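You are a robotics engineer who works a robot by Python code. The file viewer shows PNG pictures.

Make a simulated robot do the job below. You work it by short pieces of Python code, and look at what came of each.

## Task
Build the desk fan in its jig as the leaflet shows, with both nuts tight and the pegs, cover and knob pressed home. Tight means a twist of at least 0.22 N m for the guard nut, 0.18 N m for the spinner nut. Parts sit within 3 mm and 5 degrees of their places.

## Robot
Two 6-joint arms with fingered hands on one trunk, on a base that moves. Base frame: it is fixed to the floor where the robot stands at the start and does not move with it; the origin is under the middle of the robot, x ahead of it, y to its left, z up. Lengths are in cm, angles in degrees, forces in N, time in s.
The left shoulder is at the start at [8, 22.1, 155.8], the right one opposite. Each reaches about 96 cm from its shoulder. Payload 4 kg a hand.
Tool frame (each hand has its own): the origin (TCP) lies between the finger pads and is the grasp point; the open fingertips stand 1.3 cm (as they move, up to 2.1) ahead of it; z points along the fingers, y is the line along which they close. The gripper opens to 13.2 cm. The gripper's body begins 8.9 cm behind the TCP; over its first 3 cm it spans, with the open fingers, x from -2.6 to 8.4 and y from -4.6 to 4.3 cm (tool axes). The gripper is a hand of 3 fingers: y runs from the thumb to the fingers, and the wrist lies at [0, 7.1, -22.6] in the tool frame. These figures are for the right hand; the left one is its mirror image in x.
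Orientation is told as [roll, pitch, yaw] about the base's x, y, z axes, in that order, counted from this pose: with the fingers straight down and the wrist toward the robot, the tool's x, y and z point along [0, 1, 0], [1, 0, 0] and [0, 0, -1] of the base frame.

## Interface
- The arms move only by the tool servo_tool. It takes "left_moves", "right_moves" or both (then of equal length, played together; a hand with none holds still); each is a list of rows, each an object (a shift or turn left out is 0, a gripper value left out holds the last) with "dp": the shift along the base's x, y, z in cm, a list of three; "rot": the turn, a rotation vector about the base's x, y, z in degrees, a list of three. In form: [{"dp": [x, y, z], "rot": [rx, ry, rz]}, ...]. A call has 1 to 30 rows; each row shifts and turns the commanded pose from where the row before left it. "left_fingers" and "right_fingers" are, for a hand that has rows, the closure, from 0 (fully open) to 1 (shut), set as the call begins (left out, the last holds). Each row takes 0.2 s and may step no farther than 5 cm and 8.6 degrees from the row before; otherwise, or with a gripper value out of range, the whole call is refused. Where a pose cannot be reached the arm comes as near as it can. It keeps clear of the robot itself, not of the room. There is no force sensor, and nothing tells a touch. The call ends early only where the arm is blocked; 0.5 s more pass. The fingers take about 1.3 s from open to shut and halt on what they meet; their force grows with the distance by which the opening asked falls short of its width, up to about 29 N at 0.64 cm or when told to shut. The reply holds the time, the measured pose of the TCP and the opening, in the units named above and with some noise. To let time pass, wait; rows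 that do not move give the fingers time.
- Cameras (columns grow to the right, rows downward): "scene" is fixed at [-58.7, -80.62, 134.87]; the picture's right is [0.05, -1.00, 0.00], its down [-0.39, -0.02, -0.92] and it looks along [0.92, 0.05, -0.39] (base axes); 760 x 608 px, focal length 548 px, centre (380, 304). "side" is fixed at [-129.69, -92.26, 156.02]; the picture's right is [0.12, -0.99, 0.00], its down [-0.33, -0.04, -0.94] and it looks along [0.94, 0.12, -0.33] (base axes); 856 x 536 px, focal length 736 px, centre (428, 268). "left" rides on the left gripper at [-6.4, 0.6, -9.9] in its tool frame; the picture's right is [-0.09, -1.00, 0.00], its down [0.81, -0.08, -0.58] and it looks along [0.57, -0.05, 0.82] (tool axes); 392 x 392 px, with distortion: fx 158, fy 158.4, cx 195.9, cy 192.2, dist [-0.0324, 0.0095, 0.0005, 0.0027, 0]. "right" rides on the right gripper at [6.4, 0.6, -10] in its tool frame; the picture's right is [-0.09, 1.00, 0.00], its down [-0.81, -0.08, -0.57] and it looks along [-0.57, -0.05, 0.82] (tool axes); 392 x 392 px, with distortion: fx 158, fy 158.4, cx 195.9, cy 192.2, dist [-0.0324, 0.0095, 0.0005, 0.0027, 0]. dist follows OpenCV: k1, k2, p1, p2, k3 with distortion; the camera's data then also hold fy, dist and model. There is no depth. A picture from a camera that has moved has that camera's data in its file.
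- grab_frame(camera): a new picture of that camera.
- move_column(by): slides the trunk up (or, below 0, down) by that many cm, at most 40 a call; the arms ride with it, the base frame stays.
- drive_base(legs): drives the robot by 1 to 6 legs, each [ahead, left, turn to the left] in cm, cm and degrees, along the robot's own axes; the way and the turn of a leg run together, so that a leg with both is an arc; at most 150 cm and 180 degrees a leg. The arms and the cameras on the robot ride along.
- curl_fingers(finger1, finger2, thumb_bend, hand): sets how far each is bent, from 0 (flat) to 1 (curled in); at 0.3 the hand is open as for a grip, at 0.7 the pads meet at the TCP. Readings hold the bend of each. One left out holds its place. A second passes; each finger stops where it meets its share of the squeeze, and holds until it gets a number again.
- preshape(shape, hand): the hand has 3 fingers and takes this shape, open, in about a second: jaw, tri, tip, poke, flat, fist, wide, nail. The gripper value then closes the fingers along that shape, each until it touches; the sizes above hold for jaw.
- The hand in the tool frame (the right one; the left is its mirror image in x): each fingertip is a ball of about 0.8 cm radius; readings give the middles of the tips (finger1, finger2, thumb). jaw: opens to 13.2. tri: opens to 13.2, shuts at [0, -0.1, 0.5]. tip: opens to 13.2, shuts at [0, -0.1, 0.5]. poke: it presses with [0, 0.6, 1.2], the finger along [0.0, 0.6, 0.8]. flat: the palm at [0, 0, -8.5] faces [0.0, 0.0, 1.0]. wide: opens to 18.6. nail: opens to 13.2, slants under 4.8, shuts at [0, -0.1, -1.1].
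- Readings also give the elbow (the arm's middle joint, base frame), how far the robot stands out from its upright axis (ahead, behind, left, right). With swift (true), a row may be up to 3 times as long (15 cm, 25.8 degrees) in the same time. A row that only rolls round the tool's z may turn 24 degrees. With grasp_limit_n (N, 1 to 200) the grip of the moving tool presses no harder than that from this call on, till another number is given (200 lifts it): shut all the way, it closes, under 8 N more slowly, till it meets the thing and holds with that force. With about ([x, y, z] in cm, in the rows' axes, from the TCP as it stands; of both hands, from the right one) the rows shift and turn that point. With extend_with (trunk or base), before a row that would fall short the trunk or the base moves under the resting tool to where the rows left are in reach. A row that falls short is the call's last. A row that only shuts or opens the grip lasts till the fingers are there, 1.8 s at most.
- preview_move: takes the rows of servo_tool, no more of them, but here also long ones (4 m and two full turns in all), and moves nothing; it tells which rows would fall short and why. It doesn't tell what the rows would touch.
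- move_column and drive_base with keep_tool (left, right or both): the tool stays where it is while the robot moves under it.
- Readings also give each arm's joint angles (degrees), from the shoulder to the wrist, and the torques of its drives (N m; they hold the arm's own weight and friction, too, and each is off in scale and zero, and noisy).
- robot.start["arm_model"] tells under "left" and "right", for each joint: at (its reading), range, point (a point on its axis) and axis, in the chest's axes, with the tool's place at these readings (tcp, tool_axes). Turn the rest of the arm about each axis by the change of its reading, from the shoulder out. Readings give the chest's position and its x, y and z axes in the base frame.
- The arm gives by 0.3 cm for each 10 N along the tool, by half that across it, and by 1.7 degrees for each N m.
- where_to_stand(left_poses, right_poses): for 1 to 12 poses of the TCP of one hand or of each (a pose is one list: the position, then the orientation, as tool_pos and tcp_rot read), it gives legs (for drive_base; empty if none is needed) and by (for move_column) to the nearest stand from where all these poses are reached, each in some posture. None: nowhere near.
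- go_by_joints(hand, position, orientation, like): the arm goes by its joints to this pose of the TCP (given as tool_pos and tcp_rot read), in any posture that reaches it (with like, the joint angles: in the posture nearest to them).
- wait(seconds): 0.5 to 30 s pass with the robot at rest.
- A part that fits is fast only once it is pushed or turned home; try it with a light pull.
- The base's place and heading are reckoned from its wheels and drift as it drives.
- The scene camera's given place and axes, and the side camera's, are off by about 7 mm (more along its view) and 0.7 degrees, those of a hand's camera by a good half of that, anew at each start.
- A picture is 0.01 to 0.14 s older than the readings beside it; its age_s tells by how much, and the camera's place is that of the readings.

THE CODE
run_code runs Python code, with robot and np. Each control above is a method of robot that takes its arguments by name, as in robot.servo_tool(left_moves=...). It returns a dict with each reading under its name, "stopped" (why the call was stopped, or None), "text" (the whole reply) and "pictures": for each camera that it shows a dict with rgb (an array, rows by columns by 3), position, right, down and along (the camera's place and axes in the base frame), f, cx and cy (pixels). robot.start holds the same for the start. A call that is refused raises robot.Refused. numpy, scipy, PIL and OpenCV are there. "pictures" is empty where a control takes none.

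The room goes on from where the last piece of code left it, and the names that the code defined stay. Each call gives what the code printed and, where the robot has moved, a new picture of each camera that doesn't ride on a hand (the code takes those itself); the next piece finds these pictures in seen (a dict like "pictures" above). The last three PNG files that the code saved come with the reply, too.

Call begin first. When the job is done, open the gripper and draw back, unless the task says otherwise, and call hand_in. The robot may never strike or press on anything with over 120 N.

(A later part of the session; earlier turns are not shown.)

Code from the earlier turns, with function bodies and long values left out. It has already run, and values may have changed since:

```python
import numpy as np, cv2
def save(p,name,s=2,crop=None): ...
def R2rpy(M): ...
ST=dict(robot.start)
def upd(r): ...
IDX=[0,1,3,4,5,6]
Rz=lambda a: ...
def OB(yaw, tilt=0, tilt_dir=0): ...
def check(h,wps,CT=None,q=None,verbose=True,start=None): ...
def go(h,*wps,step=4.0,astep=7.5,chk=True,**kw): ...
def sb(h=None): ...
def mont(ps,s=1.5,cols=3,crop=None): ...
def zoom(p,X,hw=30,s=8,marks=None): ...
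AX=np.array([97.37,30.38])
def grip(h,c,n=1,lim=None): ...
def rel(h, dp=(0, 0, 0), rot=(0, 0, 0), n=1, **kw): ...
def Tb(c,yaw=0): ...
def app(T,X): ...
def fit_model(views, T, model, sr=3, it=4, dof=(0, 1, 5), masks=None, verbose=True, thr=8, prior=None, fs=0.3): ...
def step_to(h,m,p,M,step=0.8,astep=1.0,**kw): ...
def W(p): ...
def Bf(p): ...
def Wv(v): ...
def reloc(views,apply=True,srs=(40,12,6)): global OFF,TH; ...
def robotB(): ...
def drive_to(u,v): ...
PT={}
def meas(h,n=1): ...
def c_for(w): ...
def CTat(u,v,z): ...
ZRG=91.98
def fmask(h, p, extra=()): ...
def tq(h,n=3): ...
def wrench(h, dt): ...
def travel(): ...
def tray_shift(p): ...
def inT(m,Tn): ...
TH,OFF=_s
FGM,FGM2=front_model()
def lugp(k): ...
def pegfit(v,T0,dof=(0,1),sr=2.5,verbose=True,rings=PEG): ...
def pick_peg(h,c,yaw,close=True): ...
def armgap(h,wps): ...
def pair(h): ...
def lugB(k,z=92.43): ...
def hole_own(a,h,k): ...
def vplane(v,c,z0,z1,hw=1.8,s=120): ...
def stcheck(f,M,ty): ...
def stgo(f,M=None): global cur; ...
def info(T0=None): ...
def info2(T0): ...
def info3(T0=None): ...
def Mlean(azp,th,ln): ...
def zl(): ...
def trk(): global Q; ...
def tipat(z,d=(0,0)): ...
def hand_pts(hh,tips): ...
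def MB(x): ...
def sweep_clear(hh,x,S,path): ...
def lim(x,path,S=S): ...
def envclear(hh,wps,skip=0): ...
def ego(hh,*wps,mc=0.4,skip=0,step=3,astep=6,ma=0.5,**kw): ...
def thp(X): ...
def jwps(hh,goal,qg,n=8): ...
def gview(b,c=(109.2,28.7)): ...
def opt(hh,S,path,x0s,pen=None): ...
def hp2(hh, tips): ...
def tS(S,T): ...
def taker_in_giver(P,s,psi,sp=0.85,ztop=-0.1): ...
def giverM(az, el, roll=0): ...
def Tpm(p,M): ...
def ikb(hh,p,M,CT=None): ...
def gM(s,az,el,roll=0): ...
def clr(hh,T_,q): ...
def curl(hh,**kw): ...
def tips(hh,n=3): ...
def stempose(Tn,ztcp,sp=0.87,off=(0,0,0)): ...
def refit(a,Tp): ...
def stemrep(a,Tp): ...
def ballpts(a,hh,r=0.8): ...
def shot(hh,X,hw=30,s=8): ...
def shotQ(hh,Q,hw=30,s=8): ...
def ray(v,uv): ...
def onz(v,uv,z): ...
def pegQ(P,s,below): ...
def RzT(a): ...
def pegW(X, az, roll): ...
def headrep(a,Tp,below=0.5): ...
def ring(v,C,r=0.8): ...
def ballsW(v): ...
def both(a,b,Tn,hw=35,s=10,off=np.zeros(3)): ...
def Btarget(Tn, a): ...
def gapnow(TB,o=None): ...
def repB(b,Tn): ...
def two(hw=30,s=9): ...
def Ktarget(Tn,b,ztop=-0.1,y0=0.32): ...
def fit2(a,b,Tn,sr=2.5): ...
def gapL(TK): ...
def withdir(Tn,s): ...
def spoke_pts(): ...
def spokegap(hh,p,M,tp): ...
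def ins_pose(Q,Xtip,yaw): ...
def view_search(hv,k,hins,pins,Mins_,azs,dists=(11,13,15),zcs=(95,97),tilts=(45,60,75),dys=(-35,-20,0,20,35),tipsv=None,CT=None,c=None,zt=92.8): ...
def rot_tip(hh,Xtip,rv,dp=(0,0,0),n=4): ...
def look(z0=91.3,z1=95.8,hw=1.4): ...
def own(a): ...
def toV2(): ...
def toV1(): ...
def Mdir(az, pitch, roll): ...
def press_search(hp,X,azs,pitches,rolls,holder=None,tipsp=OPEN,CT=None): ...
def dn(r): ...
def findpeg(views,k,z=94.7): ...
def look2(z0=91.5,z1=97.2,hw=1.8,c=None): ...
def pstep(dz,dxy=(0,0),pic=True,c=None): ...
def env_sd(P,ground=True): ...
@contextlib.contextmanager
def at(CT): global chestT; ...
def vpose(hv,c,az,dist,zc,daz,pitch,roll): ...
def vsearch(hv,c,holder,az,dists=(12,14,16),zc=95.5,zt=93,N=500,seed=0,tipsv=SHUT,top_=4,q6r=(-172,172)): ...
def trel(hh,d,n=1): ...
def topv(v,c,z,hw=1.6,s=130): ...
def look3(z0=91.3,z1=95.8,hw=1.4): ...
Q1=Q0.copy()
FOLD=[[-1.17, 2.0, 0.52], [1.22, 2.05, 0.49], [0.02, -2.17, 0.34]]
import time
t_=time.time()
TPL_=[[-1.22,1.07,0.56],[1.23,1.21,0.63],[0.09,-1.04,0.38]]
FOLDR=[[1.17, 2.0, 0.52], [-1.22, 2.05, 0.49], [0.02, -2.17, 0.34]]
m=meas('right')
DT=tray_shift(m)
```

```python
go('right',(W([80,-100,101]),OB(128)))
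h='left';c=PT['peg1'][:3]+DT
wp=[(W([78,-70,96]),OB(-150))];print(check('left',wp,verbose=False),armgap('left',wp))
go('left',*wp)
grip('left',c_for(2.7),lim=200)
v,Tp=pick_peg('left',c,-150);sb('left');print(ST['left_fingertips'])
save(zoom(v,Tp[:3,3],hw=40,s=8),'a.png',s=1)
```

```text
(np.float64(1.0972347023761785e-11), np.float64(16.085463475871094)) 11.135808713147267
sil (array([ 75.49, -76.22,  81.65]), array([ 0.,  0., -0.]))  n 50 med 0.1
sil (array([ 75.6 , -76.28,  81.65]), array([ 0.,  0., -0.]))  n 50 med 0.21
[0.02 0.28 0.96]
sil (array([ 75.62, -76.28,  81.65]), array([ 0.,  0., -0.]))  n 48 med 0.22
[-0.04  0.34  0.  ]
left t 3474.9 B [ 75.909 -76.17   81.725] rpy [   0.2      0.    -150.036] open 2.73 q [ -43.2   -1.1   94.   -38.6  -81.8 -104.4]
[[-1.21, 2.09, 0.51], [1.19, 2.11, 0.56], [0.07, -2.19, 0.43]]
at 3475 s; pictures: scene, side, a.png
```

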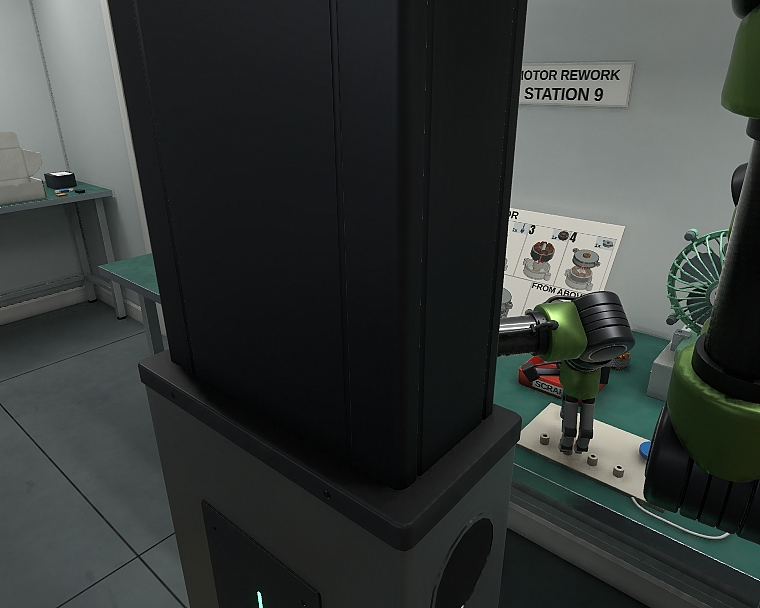

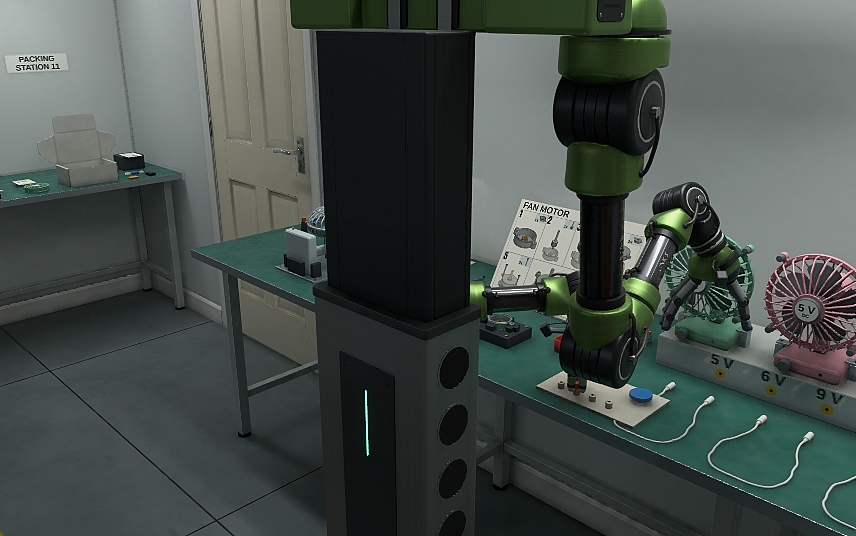

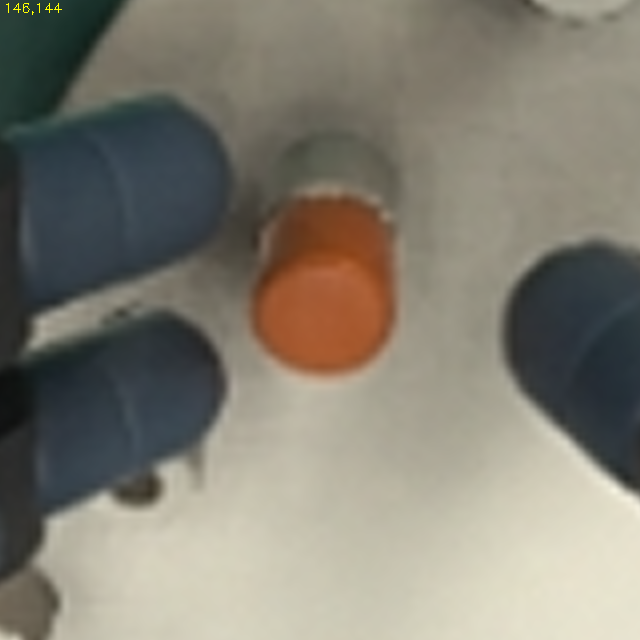

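```python
trel(h,(-0.06,-0.06,0.15));v=meas(h);Tp=pegfit(v,Tp);print(inT(v,Tp)[:3,3].round(2))
upd(robot.servo_tool(left_moves=[{'dp':[0,0,0]}],grasp_limit_n=3))
ims2=[]
for f,t in ((0.655,0.66),(0.672,0.678),(0.689,0.696),(0.695,0.701)):
    curl(h,finger1=f,finger2=f,thumb_bend=t);v=meas(h);own(v);print(ST['left_fingertips'],ST['left_opening'])
save(np.hstack(ims2),'o.png',s=0.9)
```

```text
sil (array([ 75.61, -76.37,  81.65]), array([ 0.,  0., -0.]))  n 48 med 0.18
[ 0.04  0.42 -0.14]
[[-1.2, 1.58, 0.45], [1.18, 1.61, 0.59], [0.0, -1.65, 0.32]] 1.88
[[-1.26, 1.3, 0.54], [1.27, 1.32, 0.5], [-0.04, -1.33, 0.31]] 1.49
[[-1.2, 1.04, 0.45], [1.23, 1.21, 0.49], [0.01, -0.95, 0.4]] 0.9
[[-1.2, 1.04, 0.45], [1.16, 1.23, 0.63], [0.01, -1.11, 0.39]] 0.92
at 3483 s; pictures: scene, side, o.png
```

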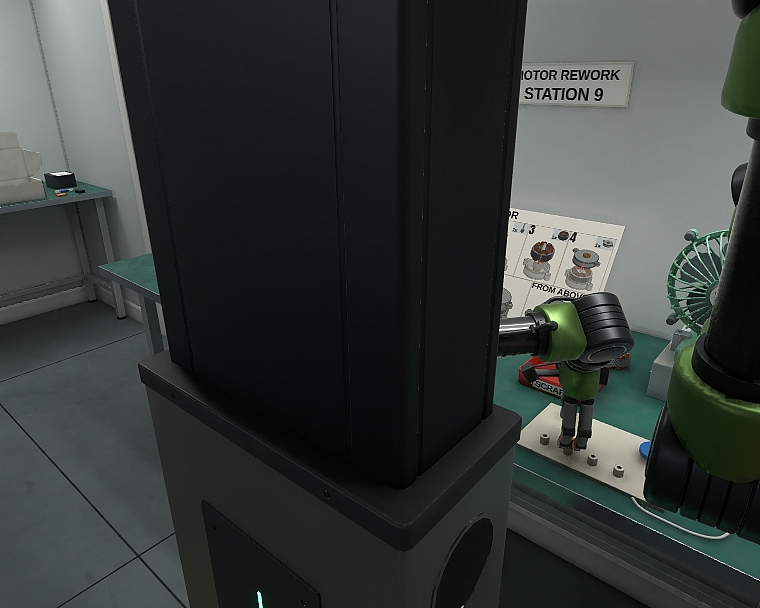

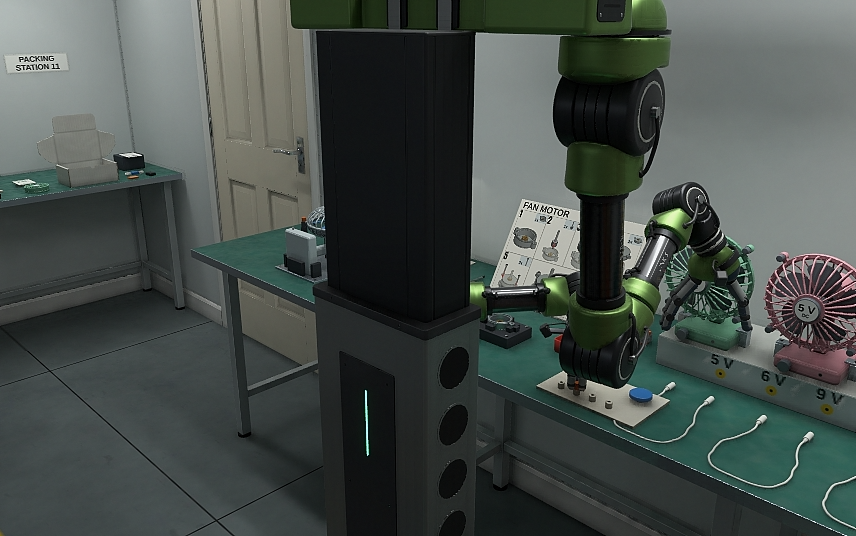

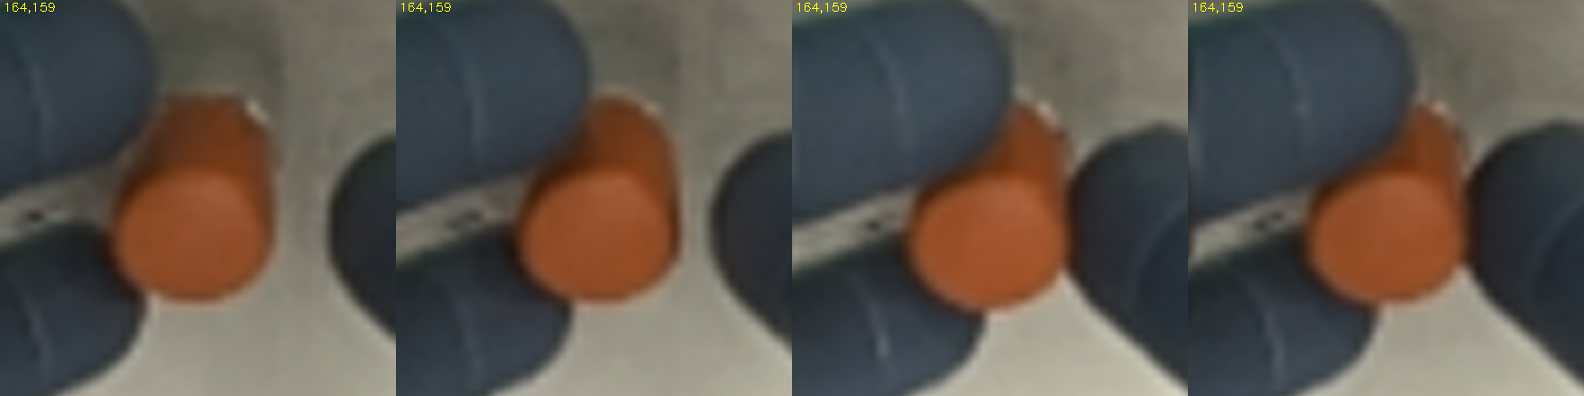

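```python
ims2=[]
rel(h,(0,0,0.5),n=4);v=meas(h);own(v)
upd(robot.wait(seconds=3));v=meas(h);own(v)
rel(h,(0,0,0.4),n=4);v=meas(h);own(v);print(ST['left_fingertips'])
save(np.hstack(ims2),'o.png',s=1)
```

```text
[[-1.2, 1.04, 0.45], [1.16, 1.23, 0.63], [0.01, -1.11, 0.39]]
at 3490 s; pictures: scene, side, o.png
```

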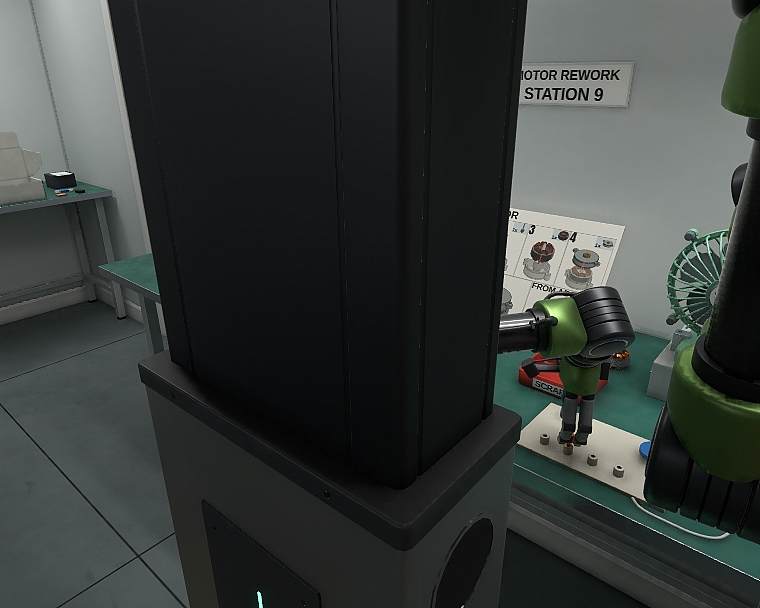

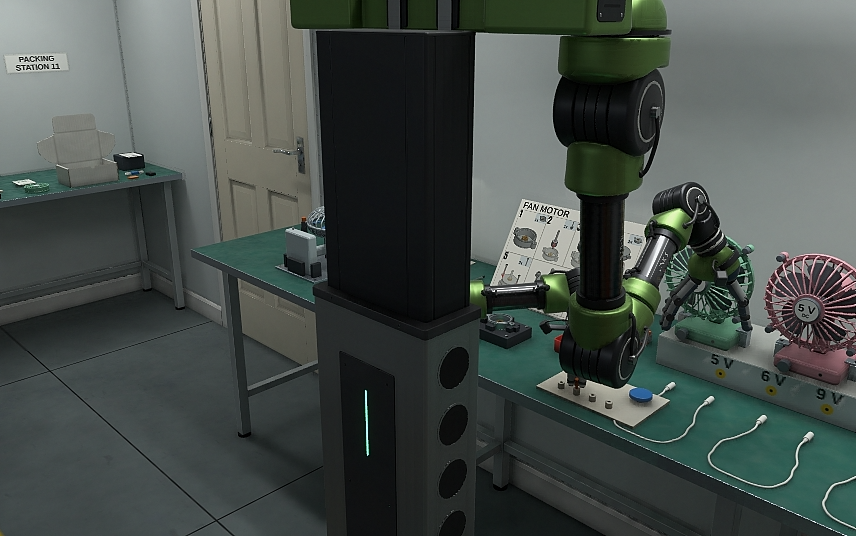

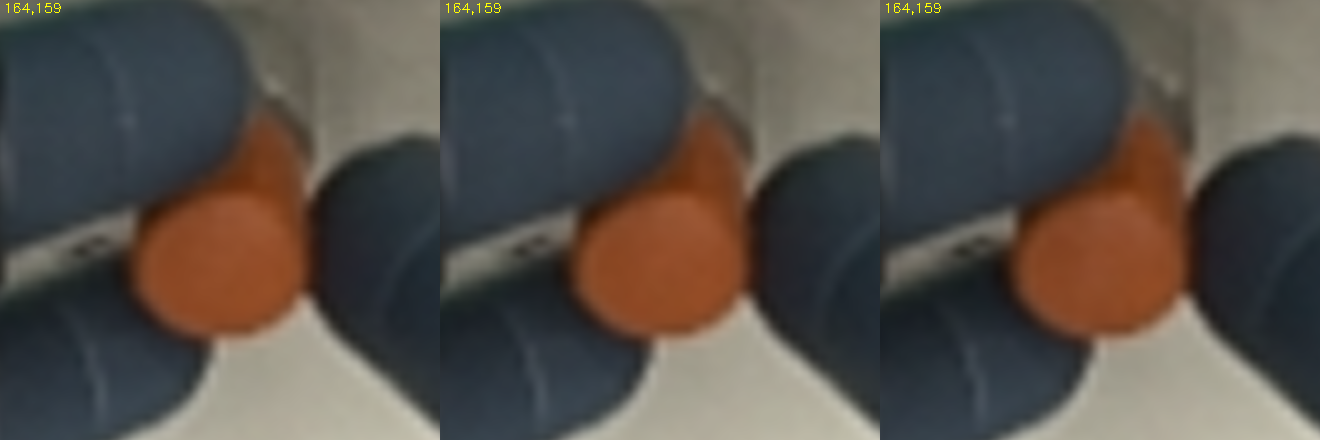

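```python
ims2=[]
rel(h,(0,0,1.5),n=5);rel(h,(0,0,4),n=4);v=meas(h);own(v)
go('left',(W([80,-66,96]),OB(-145)),step=2,astep=4)
travel();v=meas(h);own(v)
drive_to(34,40);v=meas(h);own(v);sb()
save(np.hstack(ims2),'o.png',s=1)
```

```text
(array([34.768, 39.244]), np.float64(-1.3363192874711984))
left t 3504.9 B [ 82.772  58.527 102.965] rpy [   0.1      0.2   -135.636] open 0.91 q [ -11.3    3.3  126.3  -33.6 -102.3 -138.5]
right t 3504.9 B [ 82.333  14.541 102.965] rpy [ -0.     -0.1   127.164] open 13.06 q [  -6.4    4.4  125.2  -33.9 -103.  -138. ]
at 3505 s; pictures: scene, side, o.png
```

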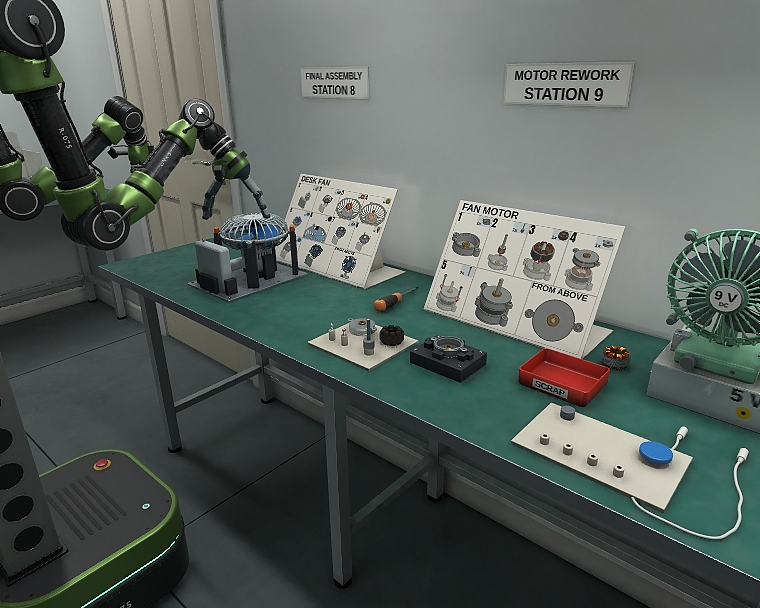

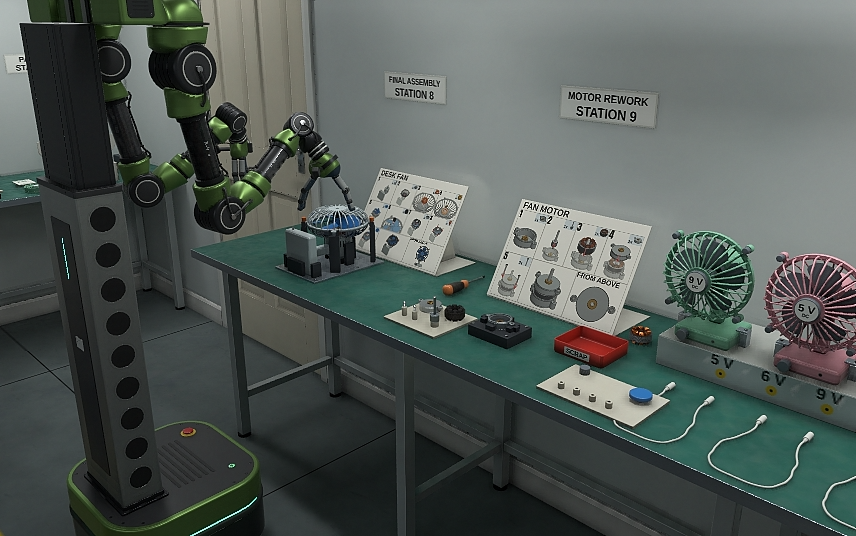

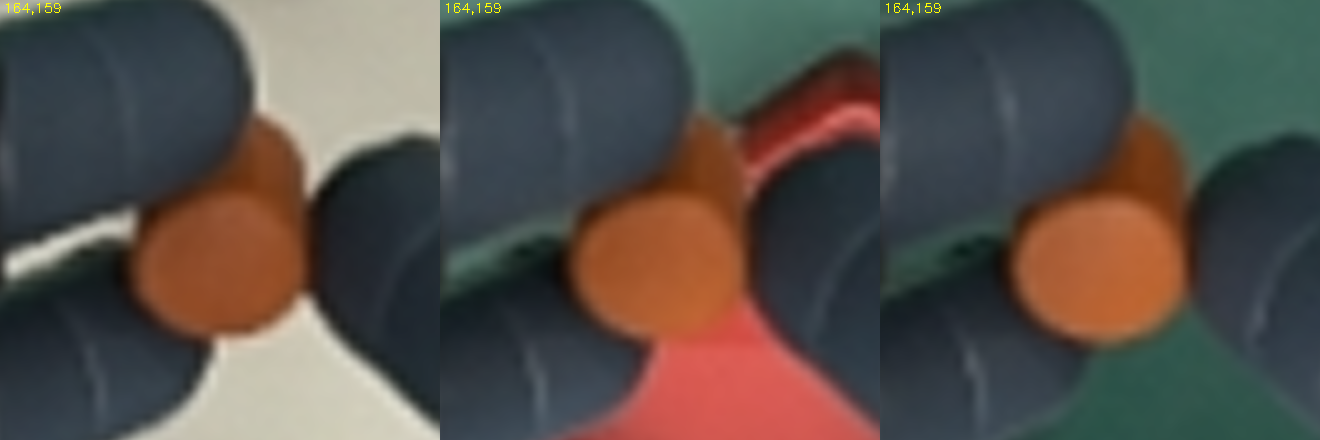

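```python
ego('right',(W([94,6,100]),OB(125)))
ego('left',(W([94,48,104]),OB(-135)),step=2,astep=4)
a,b=pair('left');reloc([a,b]);TA=Tb([*AX,ZRG],-0.9);reloc([a,b],apply=False,srs=(6,))
k=2
Tg=fit_model([a,b],TA,FGM2,sr=3,dof=(0,1,2,5),masks=[fmask('left',a),fmask('right',b)]);print([Bf(app(Tg,np.array([lugp(j)]))[0]).round(2) for j in range(4)],[lugB(j).round(2) for j in range(4)])
grip('right',0.8,n=1)
save(mont([a,b],s=2,cols=2),'ab.png',s=1);print(robotB())
```

```text
hand 8.64 arm 17.67 margin 15 err 0.00 gap 25.0
hand 10.40 arm 20.48 margin 12 err 0.00 gap 20.8
reloc n [81, 76] med 0.06 axis shift [ 1.552 -0.745 -0.112] dTH -1.1
reloc n [81, 76] med 0.07 axis shift [0.    0.001 0.   ] dTH -0.0
fit (array([97.33, 30.26, 91.89]), array([ 0.  ,  0.  , -1.07])) n 114 med 0.62
[array([105.22,  37.86,  92.34]), array([89.73, 38.15, 92.34]), array([89.44, 22.66, 92.34]), array([104.93,  22.37,  92.34])] [array([105.24,  38.01,  92.43]), array([89.74, 38.25, 92.43]), array([89.5 , 22.75, 92.43]), array([105.  ,  22.51,  92.43])]
(array([33.049, 38.738]), np.float64(-0.23744551567605754))
at 3513 s; pictures: scene, side, ab.png
```

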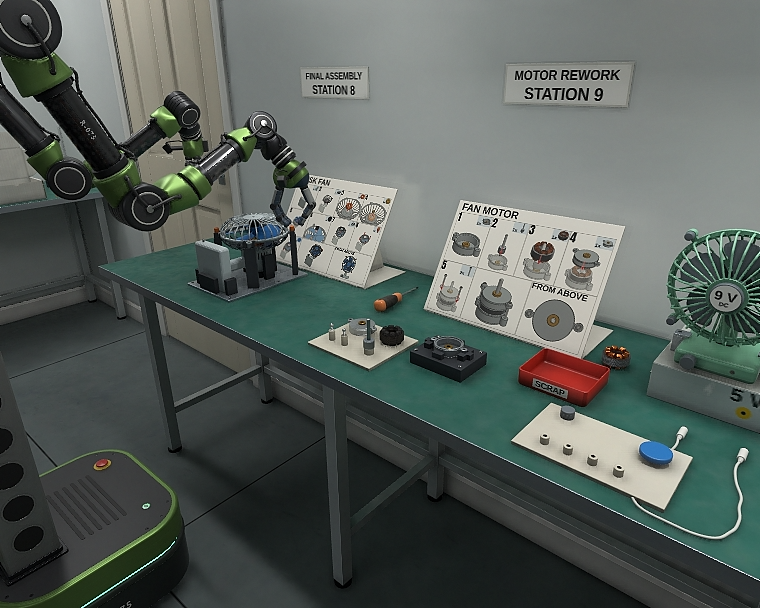

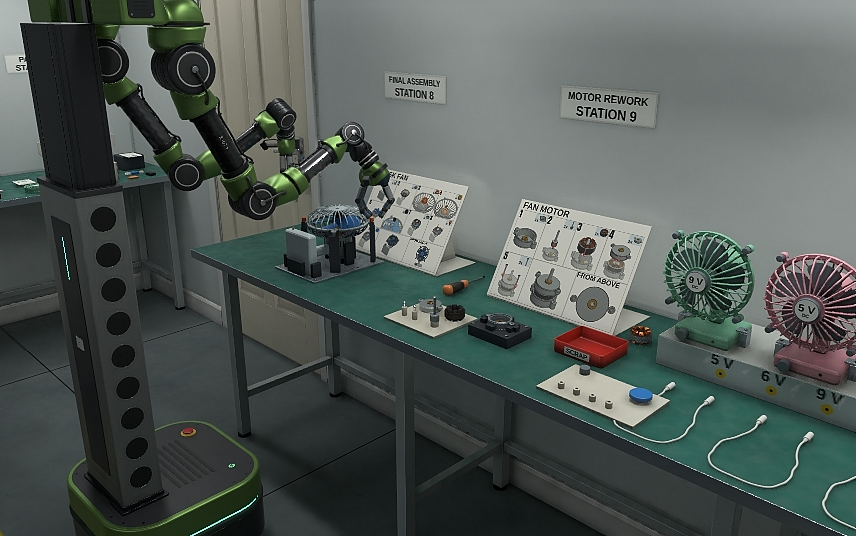

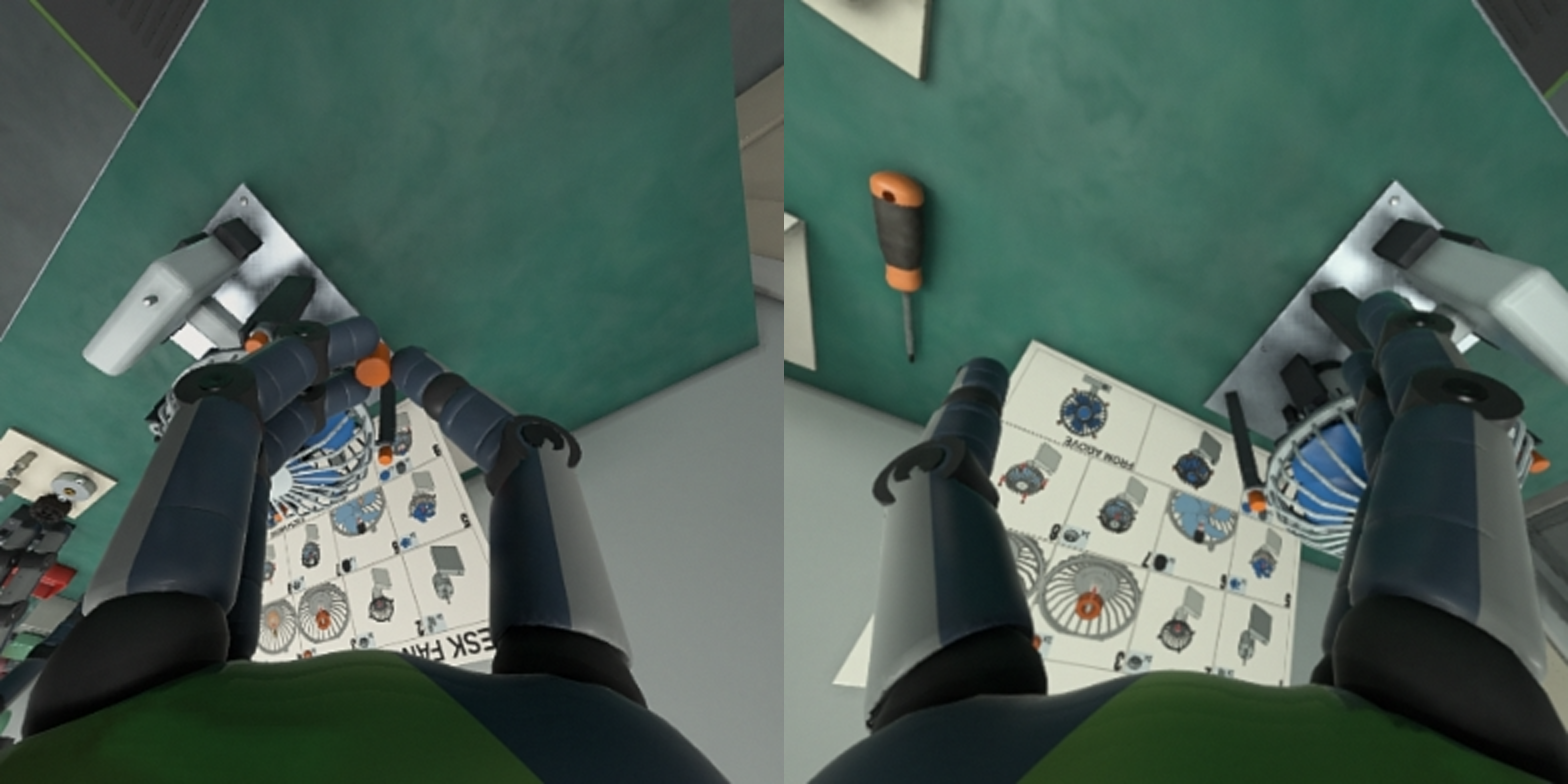

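```python
VA=vpose('right',lugB(2),15,12.5,96.0,-4,17,-72);VB=vpose('right',lugB(2),-8,14,96.0,-4,22,-98)
for V in (VA,VB): print(Bf(V[0]).round(1),ikb('right',*V))
VS=(VA[0]+Wv([-3,-7,2]),VA[1]);qg=ikb('right',*VS)[0]
ego('right',(W([84,4,101]),OB(125)))
wp=jwps('right',VS,qg,10)
for p,M in wp: print(Bf(p).round(1),R2rpy(Rz(-TH)@M).round(0))
print(envclear('right',wp+[VA,VB]),armgap('right',wp+[VA,VB]))
```

```text
[87.  15.7 90.6] (array([ 14.215, -15.284,   0.   , 106.217,  27.097, -66.37 , -20.574]), np.float64(2.6698533277760277e-14), np.float64(40.7830368838069))
[83.3 16.8 92.4] (array([-11.08 , -20.117,   0.   , 116.115, -16.181, -72.214,  19.705]), np.float64(3.409295294725962e-13), np.float64(30.88484328804782))
hand 13.32 arm 19.26 margin 22 err 0.00 gap 21.8
[84.1  5.8 99. ] [ -9.  -5. 118.]
[84.5  7.5 97.3] [-17. -12. 112.]
[84.9  9.  96.1] [-23. -20. 105.]
[85.3 10.3 95.3] [-28. -29.  97.]
[85.5 11.1 94.8] [-32. -38.  89.]
[85.7 11.4 94.5] [-32. -49.  79.]
[85.7 11.3 94.3] [-28. -59.  65.]
[85.5 10.7 93.9] [-13. -67.  40.]
[84.9  9.8 93.4] [ 18. -71.   0.]
[84.   8.7 92.6] [ 45. -65. -37.]
(3.22, 8.31, 23, 0.0) 19.361297801309952
at 3514 s; pictures: scene, side
```

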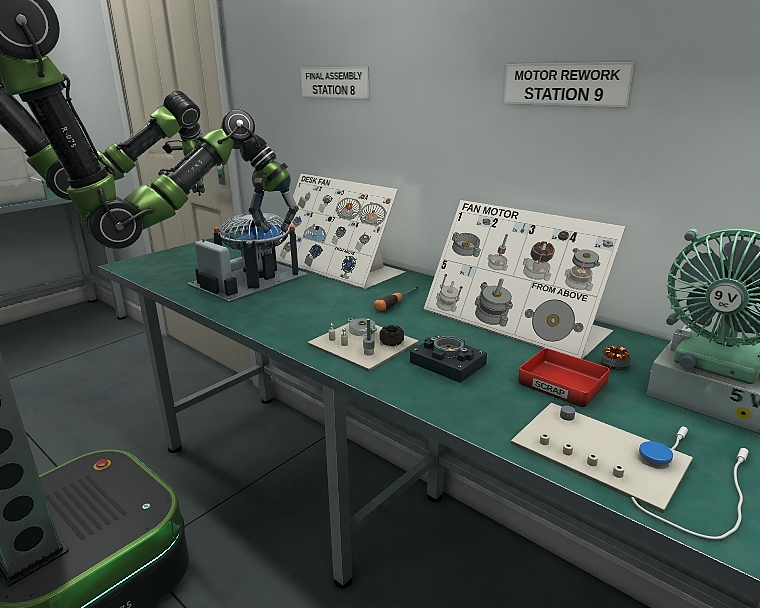

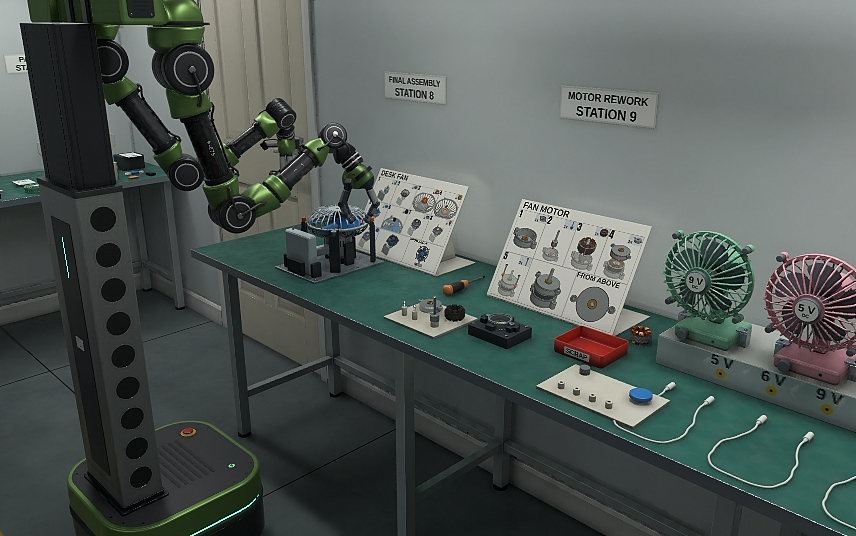

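```python
ego('right',*wp)
p1=ins_pose(Q1,W([*lugB(2)[:2],96.0]),160)
ego('left',(W([85,42,102]),OB(-150)),(W([82,32,101]),OB(-175)),(W([85,24,100]),OB(-192)),p1,step=2,astep=4)
ego('right',VA,step=2,astep=4)
h='left';k=2
a,b=pair(h)
Xg,Xl=hole_own(a,'left',2);print(Bf(Xg),None if Xl is None else Bf(Xl),lugB(2))
LC=lugB(2,92.27)
save(np.hstack([topv(a,LC,92.27),topv(b,LC,92.27),vplane(b,LC,90.8,94.0,hw=1.6,s=130)[:416]]),'v.png',s=1)
save(mont([a,b],s=2,cols=2),'ab.png',s=1);sb()
```

```text
hand 7.69 arm 16.26 margin 23 err 0.00 gap 25.1
hand 2.37 arm 14.61 margin 12 err 0.00 gap 10.8
hand 3.89 arm 8.61 margin 38 err 0.00 gap 5.4
[89.328 22.678 92.766] [89.326 22.567 92.766] [89.499 22.753 92.43 ]
left t 3527.1 B [89.833 22.584 98.547] rpy [ -0.1    -0.1   160.563] open 0.91 q [ -40.5   29.1   80.9  -14.1  -72.5 -159.2]
right t 3527.1 B [87.015 15.799 90.767] rpy [ 46.1   -65.2   -37.837] open 2.57 q [ 14.  -15.9 107.1  27.3 -66.4 -20.2]
at 3527 s; pictures: scene, side, v.png, ab.png
```

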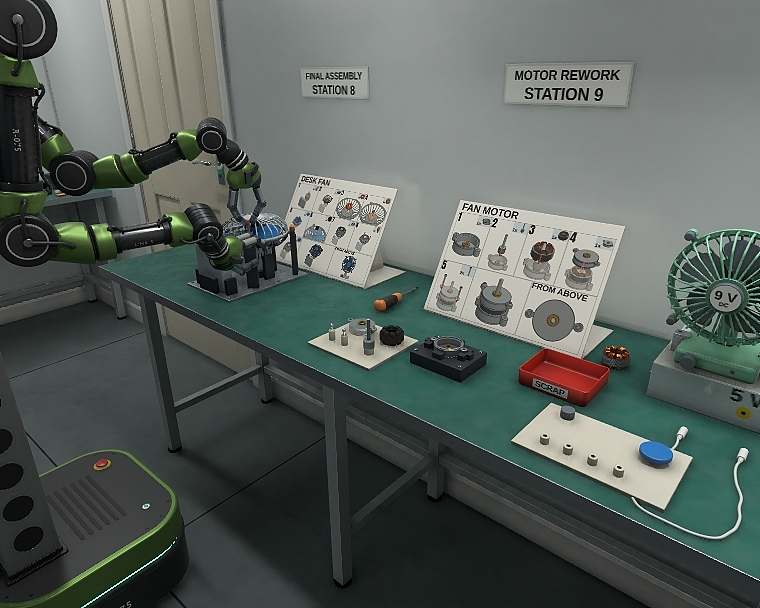

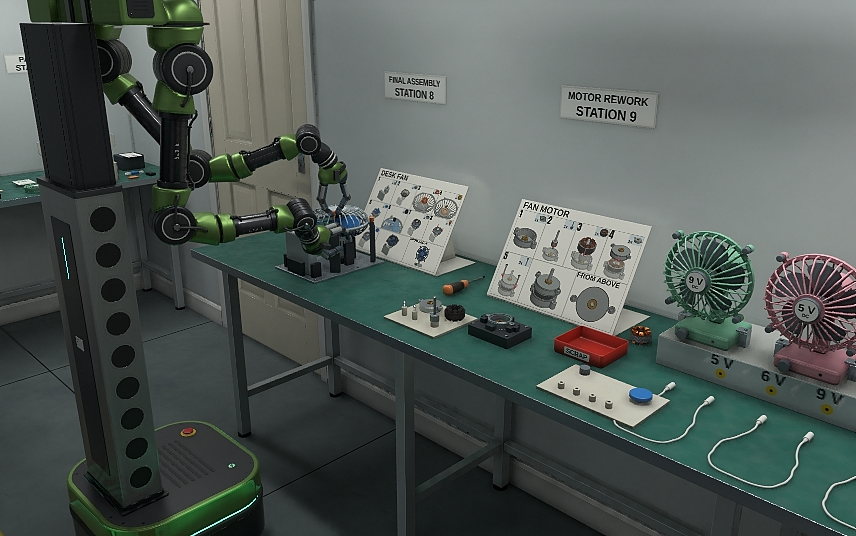

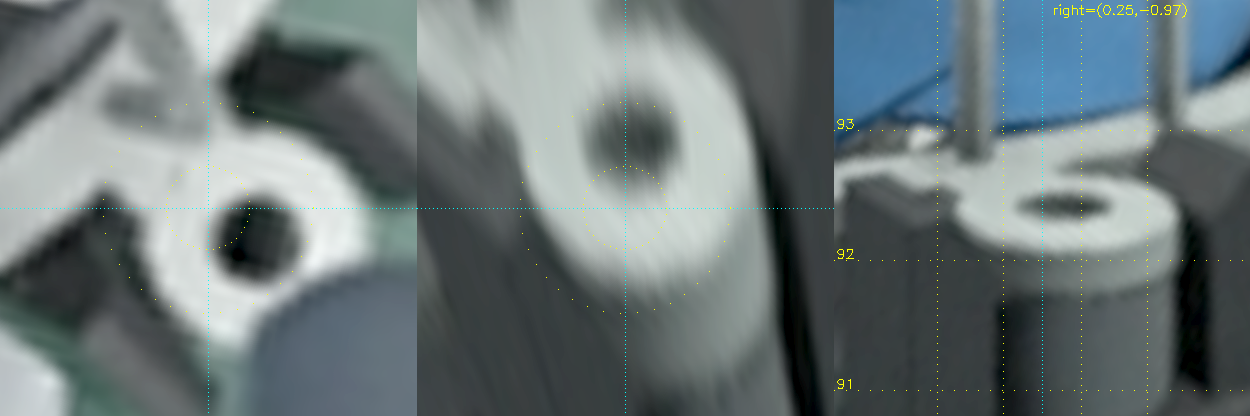

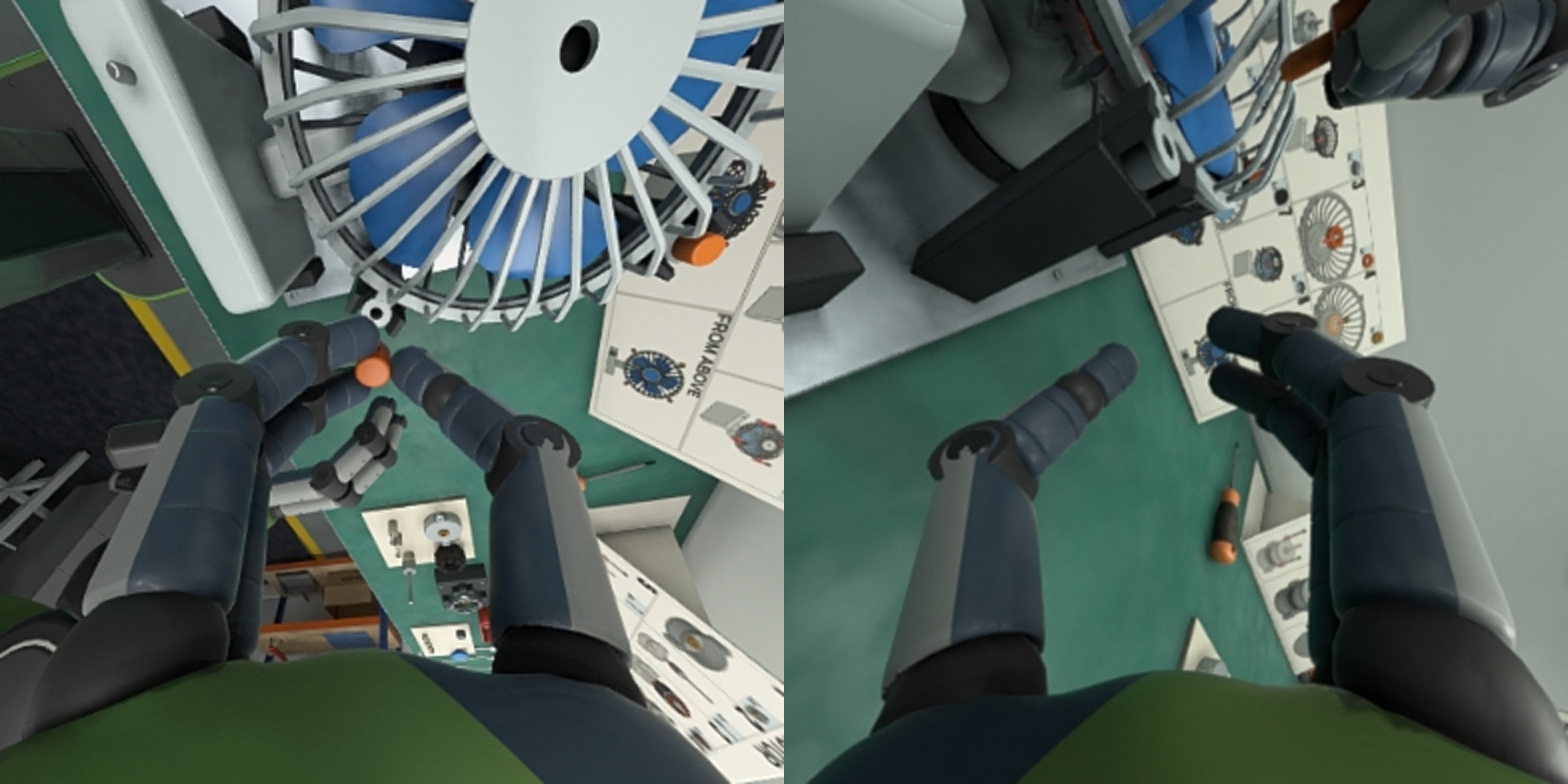

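```python
LC=np.array([89.29,22.48,92.5])
step_to(h,a,*ins_pose(Q1,W([LC[0],LC[1],93.9]),160),step=0.5)
ims=[];ims2=[];a,b=look3(91.6,97.0);own(a);bA=b
ego('right',VB,step=1.5,astep=4);a,b=look3(91.6,97.0);bB=b
save(np.hstack(ims),'v.png',s=1);sb()
```

```text
hand 3.22 arm 8.33 margin 31 err 0.00 gap 3.2
left t 3531.7 B [89.85  22.315 96.467] rpy [ -0.1    -0.3   159.963] open 0.91 q [ -40.7   28.6   78.2  -14.2  -69.4 -158.7]
right t 3531.7 B [83.247 16.76  92.207] rpy [-19.8   -66.6     9.363] open 2.57 q [-11.7 -20.7 116.5 -16.7 -72.2  20.1]
at 3532 s; pictures: scene, side, v.png
```

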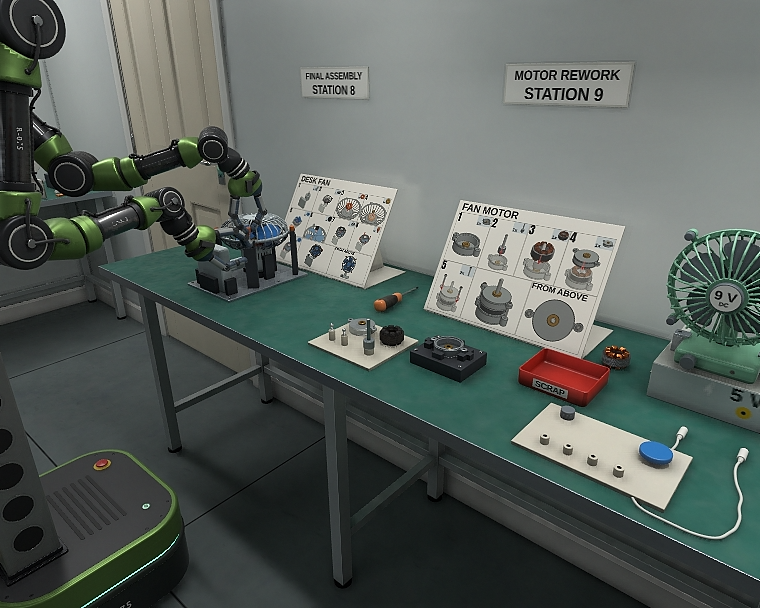

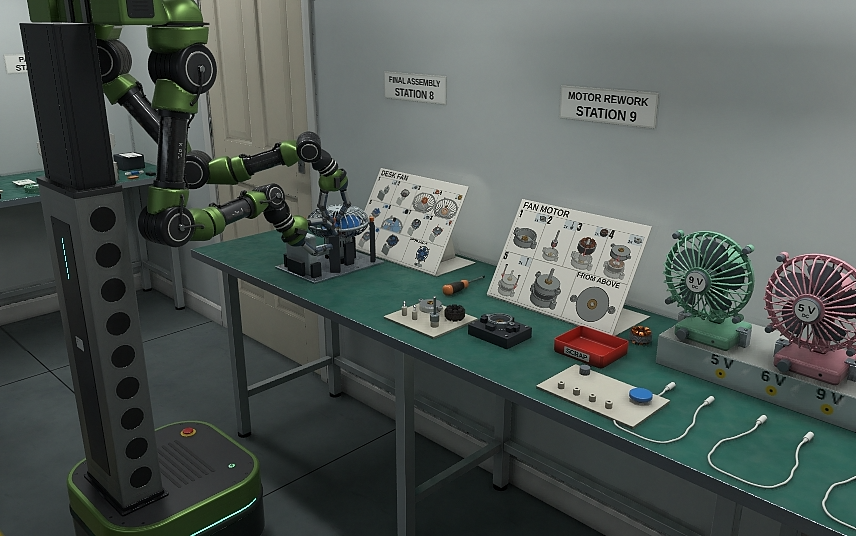

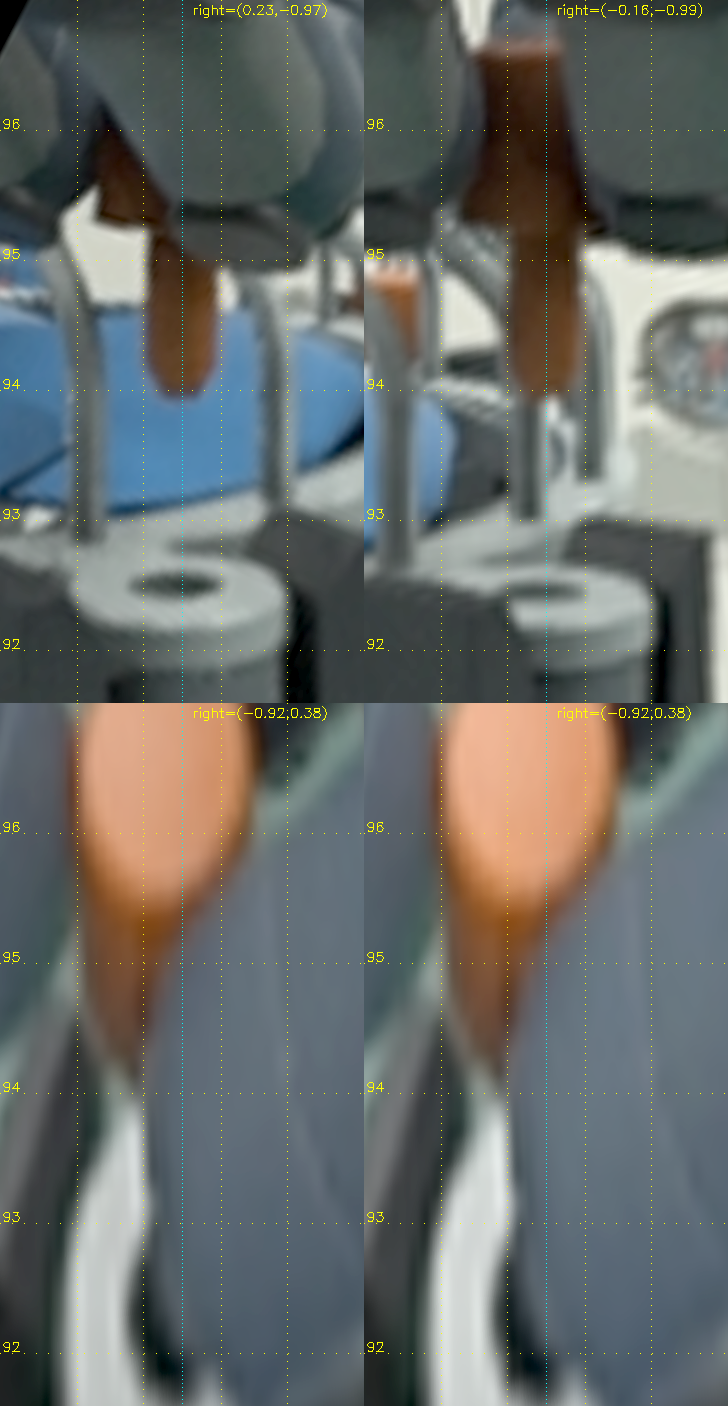

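```python
VA=vpose('right',LC,15,12.5,95.7,-4,17,-72);ego('right',VA,step=1.5,astep=4)
ims=[];ims2=[]
rel(h,(-0.03,0.02,-1.0),n=5);a,b=look3(91.6,96.1);own(a);t0=tq(h,3)
for dz in (-0.3,-0.15):
    rel(h,(0,0,dz),n=2);a,b=look3(91.6,96.1);own(a);print(wrench(h,tq(h,2)-t0),ST['left_fingertips'])
sb(h);save(np.hstack(ims),'v.png',s=1);save(np.hstack(ims2),'o.png',s=1)
```

```text
hand 3.55 arm 8.35 margin 34 err 0.00 gap 3.6
[ 0.21 -0.01  0.32 -0.08] [[-1.2, 1.04, 0.45], [1.16, 1.23, 0.63], [0.01, -1.11, 0.39]]
[ 0.48 -0.08 -0.49  0.02] [[-1.2, 1.04, 0.45], [1.16, 1.23, 0.63], [0.01, -1.11, 0.39]]
left t 3541.9 B [89.676 22.371 94.997] rpy [ -0.1    -0.3   159.963] open 0.91 q [ -40.7   28.    76.8  -14.4  -67.4 -158.2]
at 3542 s; pictures: scene, side, v.png, o.png
```

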